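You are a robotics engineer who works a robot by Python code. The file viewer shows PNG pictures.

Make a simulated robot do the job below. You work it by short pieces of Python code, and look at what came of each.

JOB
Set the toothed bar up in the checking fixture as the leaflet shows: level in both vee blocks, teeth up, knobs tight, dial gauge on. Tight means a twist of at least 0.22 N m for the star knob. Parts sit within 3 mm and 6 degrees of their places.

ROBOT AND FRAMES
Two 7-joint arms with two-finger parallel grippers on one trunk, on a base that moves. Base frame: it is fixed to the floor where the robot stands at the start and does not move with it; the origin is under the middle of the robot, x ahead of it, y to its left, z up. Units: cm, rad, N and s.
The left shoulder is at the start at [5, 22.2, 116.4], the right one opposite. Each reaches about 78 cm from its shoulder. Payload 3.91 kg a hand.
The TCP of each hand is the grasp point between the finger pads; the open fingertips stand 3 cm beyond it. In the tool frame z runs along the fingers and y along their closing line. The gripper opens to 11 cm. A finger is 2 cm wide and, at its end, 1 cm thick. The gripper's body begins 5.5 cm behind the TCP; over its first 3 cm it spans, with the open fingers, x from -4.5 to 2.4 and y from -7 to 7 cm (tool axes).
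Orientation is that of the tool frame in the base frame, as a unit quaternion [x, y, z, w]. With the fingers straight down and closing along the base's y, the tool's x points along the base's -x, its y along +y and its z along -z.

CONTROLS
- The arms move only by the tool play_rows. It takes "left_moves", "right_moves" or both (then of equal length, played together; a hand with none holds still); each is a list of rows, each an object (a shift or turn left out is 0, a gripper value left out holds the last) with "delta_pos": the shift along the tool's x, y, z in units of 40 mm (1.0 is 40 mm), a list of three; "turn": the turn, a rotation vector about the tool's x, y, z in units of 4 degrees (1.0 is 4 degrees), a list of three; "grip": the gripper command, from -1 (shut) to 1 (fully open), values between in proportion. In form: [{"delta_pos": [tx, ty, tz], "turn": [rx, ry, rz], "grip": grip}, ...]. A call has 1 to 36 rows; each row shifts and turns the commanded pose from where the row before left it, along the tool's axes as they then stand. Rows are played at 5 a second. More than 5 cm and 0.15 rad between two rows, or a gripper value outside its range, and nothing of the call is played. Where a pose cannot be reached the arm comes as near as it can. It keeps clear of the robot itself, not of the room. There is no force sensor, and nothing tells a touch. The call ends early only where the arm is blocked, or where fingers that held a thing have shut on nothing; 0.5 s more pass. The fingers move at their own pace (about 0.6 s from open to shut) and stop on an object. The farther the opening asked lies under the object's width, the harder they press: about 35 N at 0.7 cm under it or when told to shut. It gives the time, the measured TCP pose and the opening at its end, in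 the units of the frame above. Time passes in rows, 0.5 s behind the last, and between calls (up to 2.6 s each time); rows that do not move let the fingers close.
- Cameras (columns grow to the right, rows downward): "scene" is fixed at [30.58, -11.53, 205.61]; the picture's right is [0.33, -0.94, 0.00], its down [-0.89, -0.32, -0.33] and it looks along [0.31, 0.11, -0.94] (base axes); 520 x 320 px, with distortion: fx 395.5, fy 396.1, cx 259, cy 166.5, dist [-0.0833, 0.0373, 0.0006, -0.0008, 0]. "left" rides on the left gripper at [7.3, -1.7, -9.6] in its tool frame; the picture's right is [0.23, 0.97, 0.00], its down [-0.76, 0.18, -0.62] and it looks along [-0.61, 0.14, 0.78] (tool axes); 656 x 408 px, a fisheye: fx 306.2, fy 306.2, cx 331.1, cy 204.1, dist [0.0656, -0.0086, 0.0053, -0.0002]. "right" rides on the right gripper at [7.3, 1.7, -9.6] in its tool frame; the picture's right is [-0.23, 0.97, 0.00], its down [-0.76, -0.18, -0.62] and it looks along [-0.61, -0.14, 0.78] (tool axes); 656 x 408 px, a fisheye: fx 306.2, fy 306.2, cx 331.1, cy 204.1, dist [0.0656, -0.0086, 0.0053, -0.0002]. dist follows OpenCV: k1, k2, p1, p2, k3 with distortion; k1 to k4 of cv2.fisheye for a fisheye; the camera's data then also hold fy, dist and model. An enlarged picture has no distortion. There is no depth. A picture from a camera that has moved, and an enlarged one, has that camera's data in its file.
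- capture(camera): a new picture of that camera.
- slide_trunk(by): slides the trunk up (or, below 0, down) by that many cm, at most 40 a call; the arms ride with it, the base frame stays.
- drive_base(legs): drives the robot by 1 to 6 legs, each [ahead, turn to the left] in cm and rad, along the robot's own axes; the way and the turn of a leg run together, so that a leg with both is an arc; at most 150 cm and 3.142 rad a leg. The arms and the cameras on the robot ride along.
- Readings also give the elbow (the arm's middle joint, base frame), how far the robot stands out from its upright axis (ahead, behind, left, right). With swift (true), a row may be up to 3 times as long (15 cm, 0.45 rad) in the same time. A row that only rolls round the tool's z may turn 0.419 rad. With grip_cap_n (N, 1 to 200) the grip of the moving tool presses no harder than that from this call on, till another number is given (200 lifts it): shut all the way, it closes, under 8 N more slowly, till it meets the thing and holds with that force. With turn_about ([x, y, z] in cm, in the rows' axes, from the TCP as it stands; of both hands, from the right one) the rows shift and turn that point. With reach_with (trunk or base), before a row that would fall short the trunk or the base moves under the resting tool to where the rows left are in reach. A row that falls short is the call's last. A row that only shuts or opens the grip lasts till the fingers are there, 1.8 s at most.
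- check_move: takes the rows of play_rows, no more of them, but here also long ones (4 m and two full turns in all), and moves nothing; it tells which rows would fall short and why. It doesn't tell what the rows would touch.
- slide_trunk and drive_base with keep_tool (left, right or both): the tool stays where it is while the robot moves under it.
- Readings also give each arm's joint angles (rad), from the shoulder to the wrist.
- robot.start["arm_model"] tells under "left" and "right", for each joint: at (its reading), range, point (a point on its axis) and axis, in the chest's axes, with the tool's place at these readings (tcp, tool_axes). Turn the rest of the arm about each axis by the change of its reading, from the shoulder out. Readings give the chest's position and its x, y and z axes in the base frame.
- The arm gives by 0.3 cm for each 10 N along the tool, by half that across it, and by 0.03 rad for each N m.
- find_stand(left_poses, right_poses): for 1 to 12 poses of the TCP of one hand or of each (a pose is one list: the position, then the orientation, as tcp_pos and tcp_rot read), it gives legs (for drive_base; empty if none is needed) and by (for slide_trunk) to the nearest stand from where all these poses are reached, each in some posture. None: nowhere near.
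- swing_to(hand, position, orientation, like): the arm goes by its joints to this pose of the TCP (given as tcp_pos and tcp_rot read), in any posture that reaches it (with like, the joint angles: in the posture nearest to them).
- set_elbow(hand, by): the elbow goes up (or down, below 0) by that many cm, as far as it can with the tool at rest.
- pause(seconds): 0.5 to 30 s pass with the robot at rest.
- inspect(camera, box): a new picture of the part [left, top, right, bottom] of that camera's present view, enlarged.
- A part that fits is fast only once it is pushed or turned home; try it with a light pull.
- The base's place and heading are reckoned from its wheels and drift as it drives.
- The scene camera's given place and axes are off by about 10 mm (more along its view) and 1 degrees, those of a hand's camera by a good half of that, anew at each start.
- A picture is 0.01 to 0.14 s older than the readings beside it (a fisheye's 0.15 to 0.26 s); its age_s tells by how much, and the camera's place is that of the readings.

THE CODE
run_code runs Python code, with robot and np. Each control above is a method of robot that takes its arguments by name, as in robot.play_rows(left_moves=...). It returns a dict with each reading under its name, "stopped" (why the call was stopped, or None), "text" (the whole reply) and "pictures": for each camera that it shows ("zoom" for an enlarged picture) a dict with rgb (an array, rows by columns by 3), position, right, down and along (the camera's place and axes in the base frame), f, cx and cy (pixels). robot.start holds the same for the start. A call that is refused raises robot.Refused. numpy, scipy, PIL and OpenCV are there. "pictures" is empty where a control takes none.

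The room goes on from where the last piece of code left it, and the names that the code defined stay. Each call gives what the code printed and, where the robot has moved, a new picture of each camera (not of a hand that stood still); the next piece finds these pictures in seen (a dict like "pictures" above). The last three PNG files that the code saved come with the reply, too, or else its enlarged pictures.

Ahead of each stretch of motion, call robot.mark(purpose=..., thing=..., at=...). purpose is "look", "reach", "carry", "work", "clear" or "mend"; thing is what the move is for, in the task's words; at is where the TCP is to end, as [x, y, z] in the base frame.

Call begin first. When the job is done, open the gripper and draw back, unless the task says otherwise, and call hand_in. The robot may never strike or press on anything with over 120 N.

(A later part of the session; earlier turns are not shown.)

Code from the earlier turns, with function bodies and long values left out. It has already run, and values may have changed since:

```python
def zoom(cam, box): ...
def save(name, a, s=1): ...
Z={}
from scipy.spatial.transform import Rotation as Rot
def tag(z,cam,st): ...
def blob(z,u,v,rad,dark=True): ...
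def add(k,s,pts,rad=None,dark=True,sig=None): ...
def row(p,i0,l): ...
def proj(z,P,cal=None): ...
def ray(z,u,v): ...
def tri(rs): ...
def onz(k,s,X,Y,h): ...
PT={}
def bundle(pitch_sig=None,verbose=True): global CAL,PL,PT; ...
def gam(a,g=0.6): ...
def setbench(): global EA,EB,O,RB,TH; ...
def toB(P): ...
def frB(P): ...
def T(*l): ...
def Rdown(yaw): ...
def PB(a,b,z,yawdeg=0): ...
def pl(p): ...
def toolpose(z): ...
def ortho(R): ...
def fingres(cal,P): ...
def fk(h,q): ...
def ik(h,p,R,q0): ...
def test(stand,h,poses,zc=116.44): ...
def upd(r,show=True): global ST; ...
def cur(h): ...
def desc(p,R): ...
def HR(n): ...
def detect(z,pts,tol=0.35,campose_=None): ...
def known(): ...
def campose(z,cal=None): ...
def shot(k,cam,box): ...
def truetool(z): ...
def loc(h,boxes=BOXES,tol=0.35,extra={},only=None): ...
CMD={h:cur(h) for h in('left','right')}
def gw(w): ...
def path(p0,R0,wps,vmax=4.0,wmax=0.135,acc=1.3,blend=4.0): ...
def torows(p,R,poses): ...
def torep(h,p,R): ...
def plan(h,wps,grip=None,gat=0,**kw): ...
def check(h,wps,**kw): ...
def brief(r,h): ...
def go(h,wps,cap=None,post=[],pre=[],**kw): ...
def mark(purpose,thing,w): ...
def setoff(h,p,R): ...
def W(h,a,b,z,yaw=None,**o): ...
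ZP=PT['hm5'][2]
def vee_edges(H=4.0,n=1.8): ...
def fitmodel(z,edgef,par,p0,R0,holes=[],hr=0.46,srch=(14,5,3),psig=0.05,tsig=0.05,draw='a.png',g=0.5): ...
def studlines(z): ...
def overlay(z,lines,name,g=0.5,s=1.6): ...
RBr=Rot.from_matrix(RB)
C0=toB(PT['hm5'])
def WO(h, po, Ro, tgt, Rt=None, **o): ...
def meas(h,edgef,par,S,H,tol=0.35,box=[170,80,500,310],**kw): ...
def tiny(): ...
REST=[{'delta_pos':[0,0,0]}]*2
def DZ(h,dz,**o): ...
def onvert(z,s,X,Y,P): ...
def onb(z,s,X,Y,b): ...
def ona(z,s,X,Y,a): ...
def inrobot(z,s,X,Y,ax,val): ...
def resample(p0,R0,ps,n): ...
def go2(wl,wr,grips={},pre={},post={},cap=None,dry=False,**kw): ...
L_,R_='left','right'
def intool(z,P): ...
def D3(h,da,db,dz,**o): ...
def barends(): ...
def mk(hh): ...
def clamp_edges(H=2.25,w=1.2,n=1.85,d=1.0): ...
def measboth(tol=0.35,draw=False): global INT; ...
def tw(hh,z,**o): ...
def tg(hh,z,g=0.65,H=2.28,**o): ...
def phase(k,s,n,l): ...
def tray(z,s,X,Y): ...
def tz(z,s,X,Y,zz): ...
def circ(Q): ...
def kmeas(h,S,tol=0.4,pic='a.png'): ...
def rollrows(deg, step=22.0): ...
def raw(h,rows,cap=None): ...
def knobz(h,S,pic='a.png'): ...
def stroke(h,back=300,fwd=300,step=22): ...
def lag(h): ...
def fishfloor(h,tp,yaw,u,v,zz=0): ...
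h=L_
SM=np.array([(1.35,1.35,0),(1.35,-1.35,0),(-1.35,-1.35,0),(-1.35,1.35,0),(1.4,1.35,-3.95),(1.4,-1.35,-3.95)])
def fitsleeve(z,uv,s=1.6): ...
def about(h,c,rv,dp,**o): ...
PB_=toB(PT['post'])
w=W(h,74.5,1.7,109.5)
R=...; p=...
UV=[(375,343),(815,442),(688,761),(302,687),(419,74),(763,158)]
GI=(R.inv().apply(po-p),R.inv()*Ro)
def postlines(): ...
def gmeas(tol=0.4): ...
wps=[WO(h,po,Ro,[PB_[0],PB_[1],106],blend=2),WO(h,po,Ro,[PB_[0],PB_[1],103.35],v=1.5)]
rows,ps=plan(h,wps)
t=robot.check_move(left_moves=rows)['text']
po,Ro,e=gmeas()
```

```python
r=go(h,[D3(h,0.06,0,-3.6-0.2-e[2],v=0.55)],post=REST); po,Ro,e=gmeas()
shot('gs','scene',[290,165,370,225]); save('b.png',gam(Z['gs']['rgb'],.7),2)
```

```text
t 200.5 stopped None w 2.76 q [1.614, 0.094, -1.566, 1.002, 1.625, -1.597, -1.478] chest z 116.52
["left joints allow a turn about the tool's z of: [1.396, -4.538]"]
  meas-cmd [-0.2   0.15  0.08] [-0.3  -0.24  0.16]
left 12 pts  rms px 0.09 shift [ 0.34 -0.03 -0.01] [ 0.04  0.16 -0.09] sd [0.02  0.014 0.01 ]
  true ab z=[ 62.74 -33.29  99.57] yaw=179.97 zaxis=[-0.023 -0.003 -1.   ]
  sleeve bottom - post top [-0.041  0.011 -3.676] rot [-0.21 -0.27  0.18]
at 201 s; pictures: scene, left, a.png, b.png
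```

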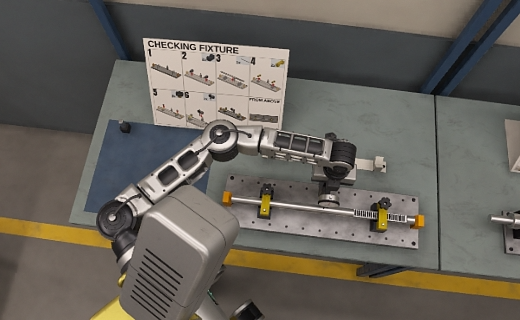

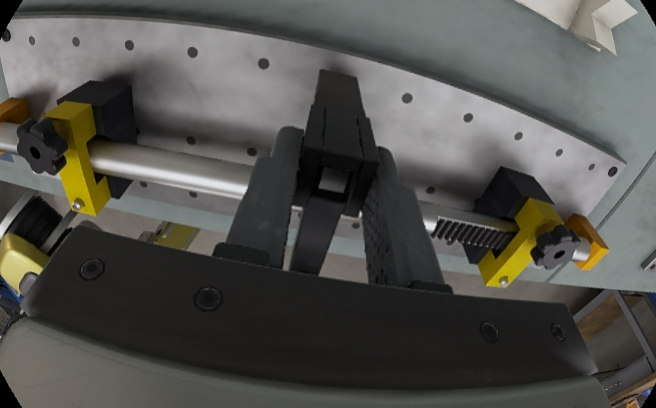

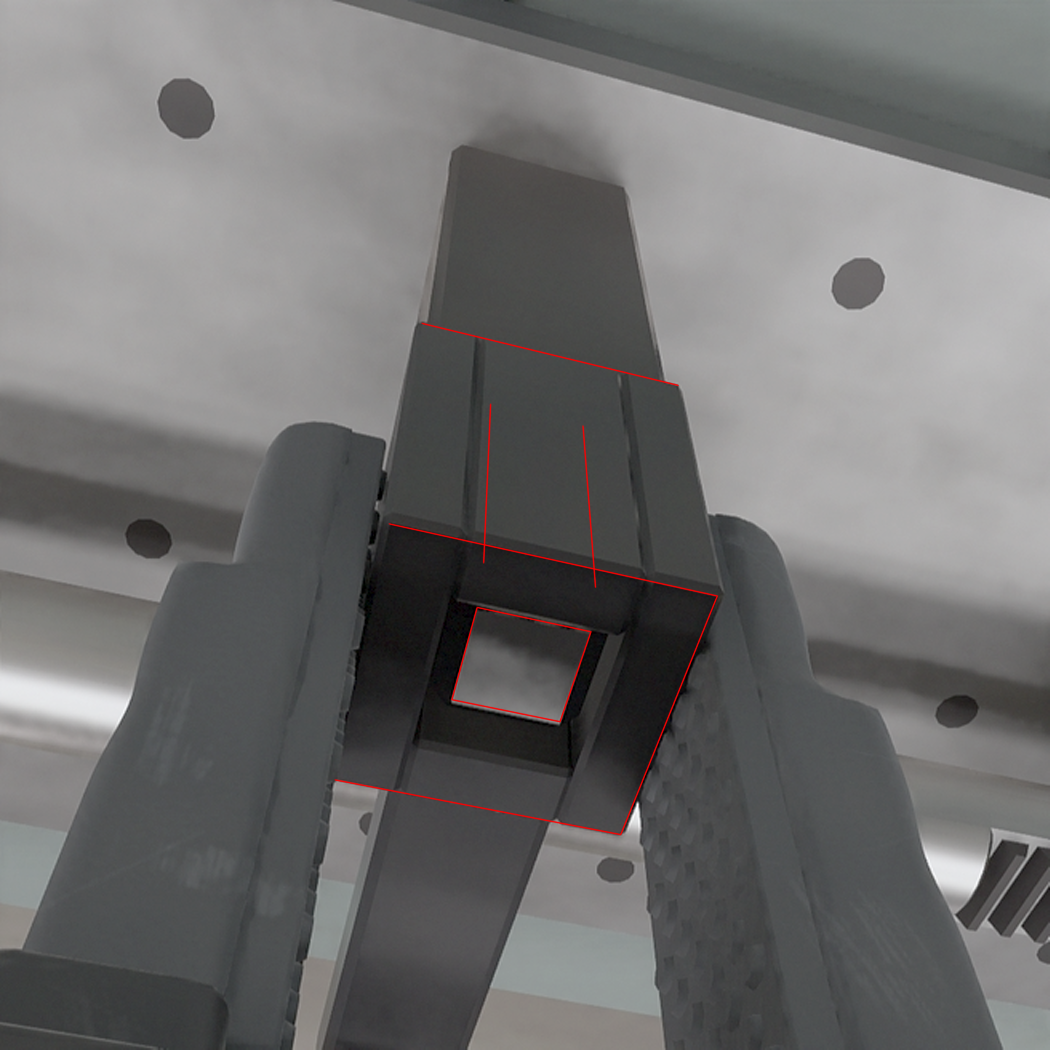

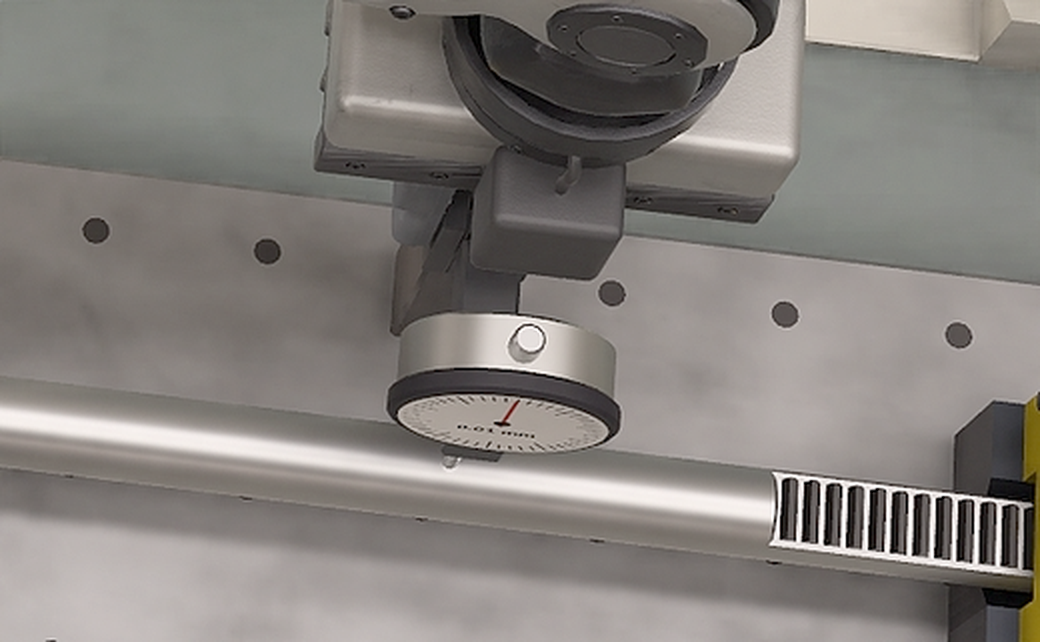

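```python
wps=[DZ(h,11,blend=3,v=3),D3(h,-2,9,16)]
rows,ps=plan(h,wps); t=robot.check_move(left_moves=rows)['text']; print(len(rows),t)
if 'every row' in t:
    mark('clear','dial gauge',wps[-1])
    r=go(h,wps,pre=[{'grip':gw(6.5)}],post=REST)
    p,R=loc(h,tol=0.6,only=lambda n:n[0]=='h')
    shot('e1','scene',[212,150,432,260]); save('a.png',gam(Z['e1']['rgb'],.8),2.5)
    shot('e2',h,[350,15,490,165]); save('b.png',gam(Z['e2']['rgb'],.7),1.6)
    shot('e3',h,[450,95,590,200]); save('c.png',gam(Z['e3']['rgb'],.7),1.6)
```

```text
9 every row is in reach
t 204.0 stopped None w 6.44 q [1.941, 0.346, -1.506, 1.377, 1.906, -1.81, -1.3] chest z 116.51
["left joints allow a turn about the tool's z of: [1.745, -4.712]"]
  meas-cmd [-0.1   0.2   0.02] [-0.23 -0.11  0.22]
left 15 pts  rms px 0.09 shift [0.26 0.11 0.05] [-0.04  0.12 -0.14] sd [0.049 0.031 0.023]
  true ab z=[ 60.76 -24.09 115.57] yaw=179.99 zaxis=[-0.024 -0.003 -1.   ]
at 204 s; pictures: scene, left, a.png, b.png, c.png
```

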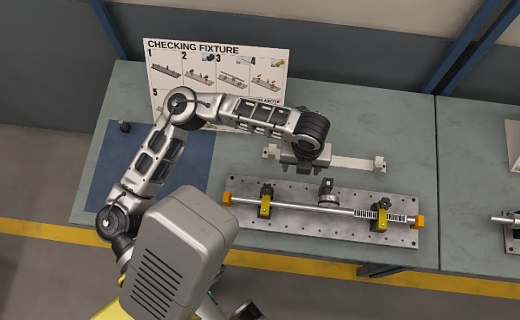

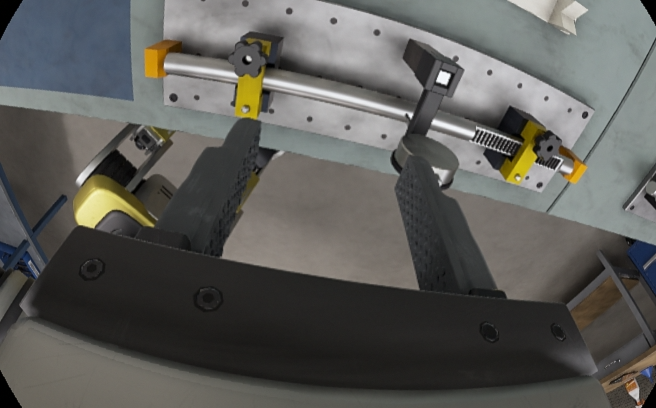

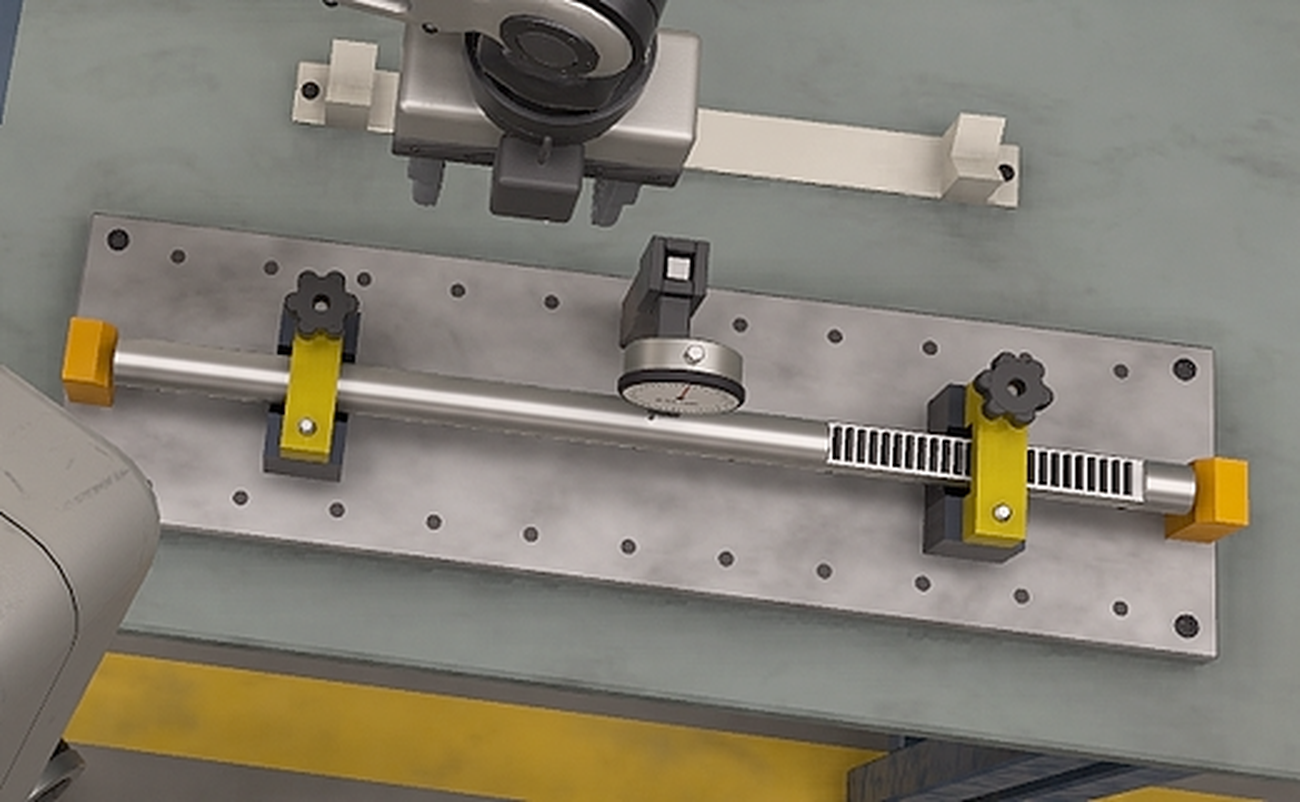

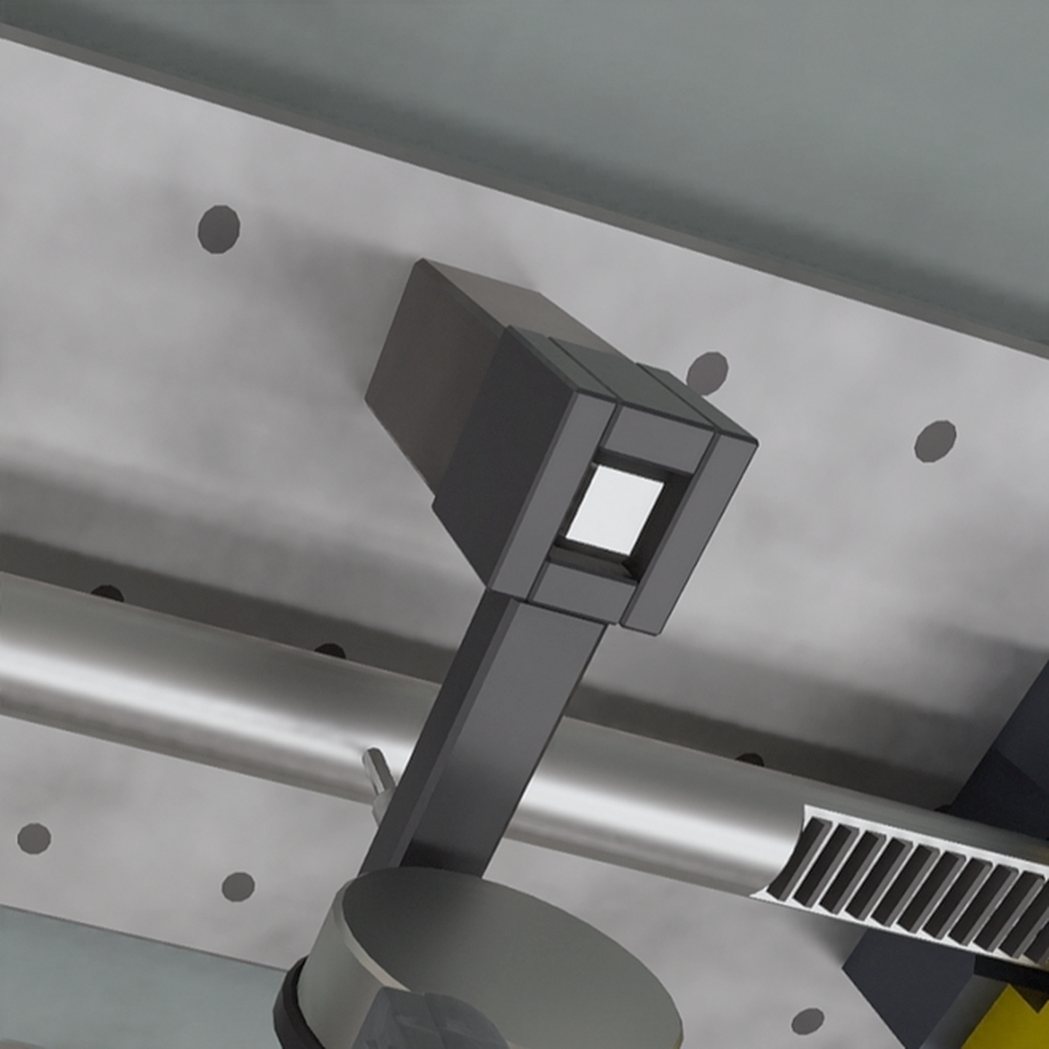

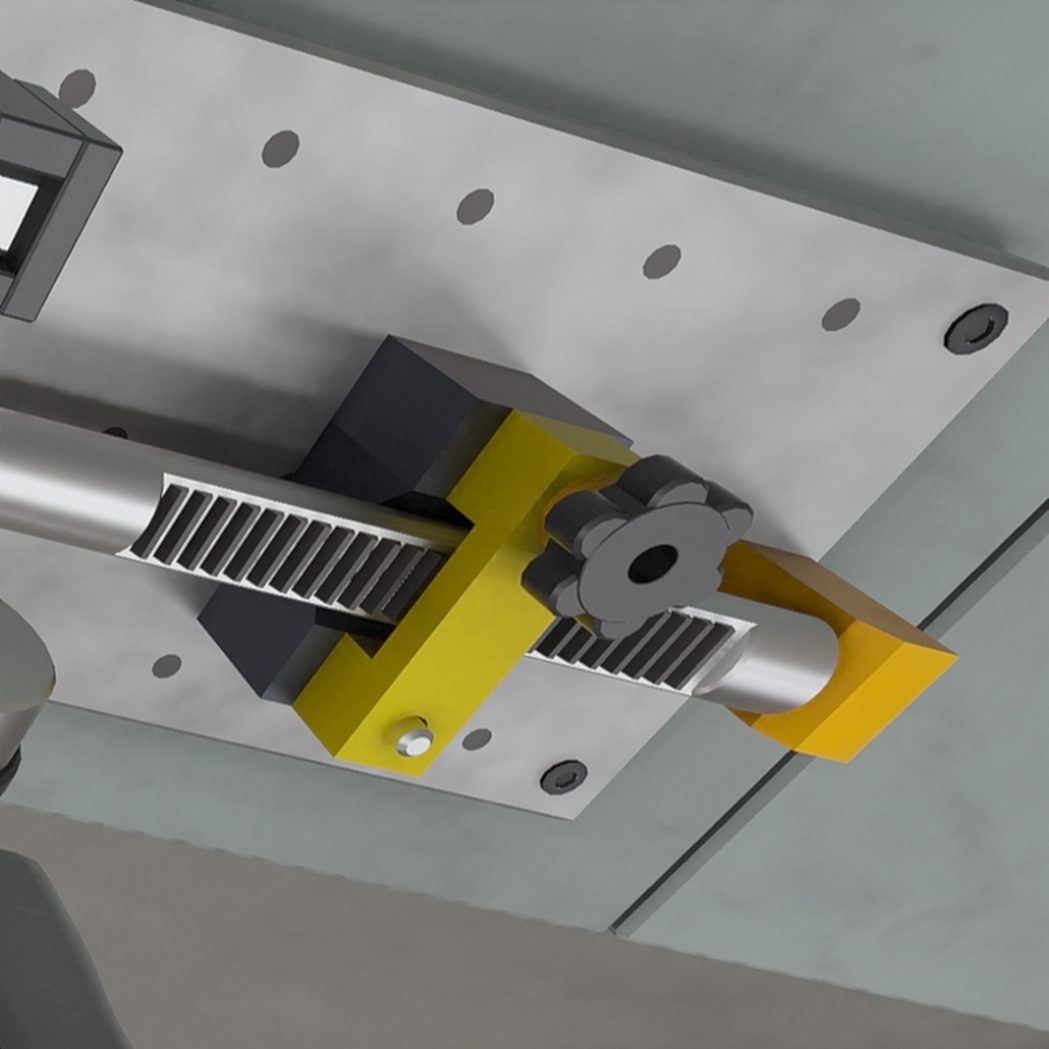

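```python
shot('e4','scene',[340,195,425,235]); shot('e5',h,[205,25,290,100])
for a,b in(((806,805),(829,423)),((750,895),(827,462))):
    P,e=T(('e2',1.6,*a),('e1',2.5,*b)); print(toB(P)-C0,e)
q=[onb(Z['e2'],1.6,*x,-42.27) for x in((750,895),(806,805))]; print(q,'roll deg',np.degrees(np.arctan2(q[1][2]-q[0][2],q[1][0]-q[0][0])))
q=np.array([toB(onz('e2',1.6,*x,99.03)) for x in((581,391),(757,443),(656,635),(493,589))]); print('sleeve top centre - post',q.mean(0)-PB_,np.linalg.norm(q[0]-q[1]))
print('plunger tip',toB(T(('e2',1.6,371,754),('e1',2.5,652,417))[0])-C0)
print('right knob top above plate',onvert(Z['e3'],1.6,653,564,PT['sRf'])[2]-ZP)
d=detect(Z['e5'],{'k':(np.r_[PT['sLf'][:2],96.63],0.43)}); print('left knob',[onvert(Z['e5'],1,*u,PT['sLf'])[2]-ZP for u in d.values()])
save('a.png',gam(Z['e5']['rgb'],.7))
```

```text
[ 1.027 -8.876  4.682] [0.0, 0.0]
[-0.985 -8.853  4.704] [0.01, 0.01]
[array([ 55.563, -42.27 ,  92.617]), array([ 57.605, -42.27 ,  92.647])] roll deg 0.8480856380835626
sleeve top centre - post [-0.018  0.009  0.383] 2.667447057362642
plunger tip [0.083 0.017 5.163]
right knob top above plate 8.596738193706031
left knob [np.float64(8.842362266436197)]
at 204 s; pictures: a.png
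```

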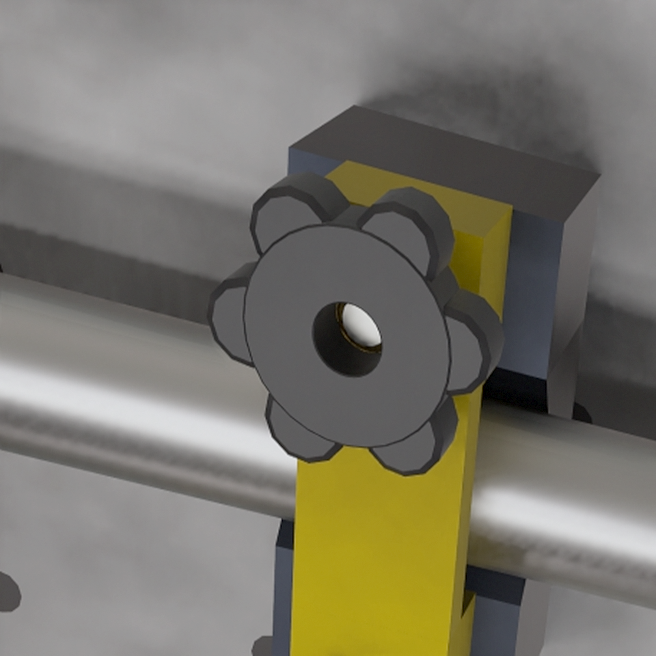

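```python
print('left knob top above plate',T(('e5',1,347.5,339),('e1',2.5,321,303))[0][2]-ZP)
q=np.array([toB(onz('e5',1,*x,96.5)) for x in((288,228),(403,241),(456,348),(405,440),(303,428),(243,324))]); q-=q.mean(0)
print('lobe phase',np.degrees(np.angle(np.exp(6j*np.arctan2(q[:,1],q[:,0])).sum()))/6%60,'when tightened',(154.3+2)%60)
```

```text
left knob top above plate 8.518929970700668
lobe phase 36.80729551756605 when tightened 36.30000000000001
at 204 s; pictures: none, as the robot has not moved
```

Request:
hand_in()

```text
Handed in.
```

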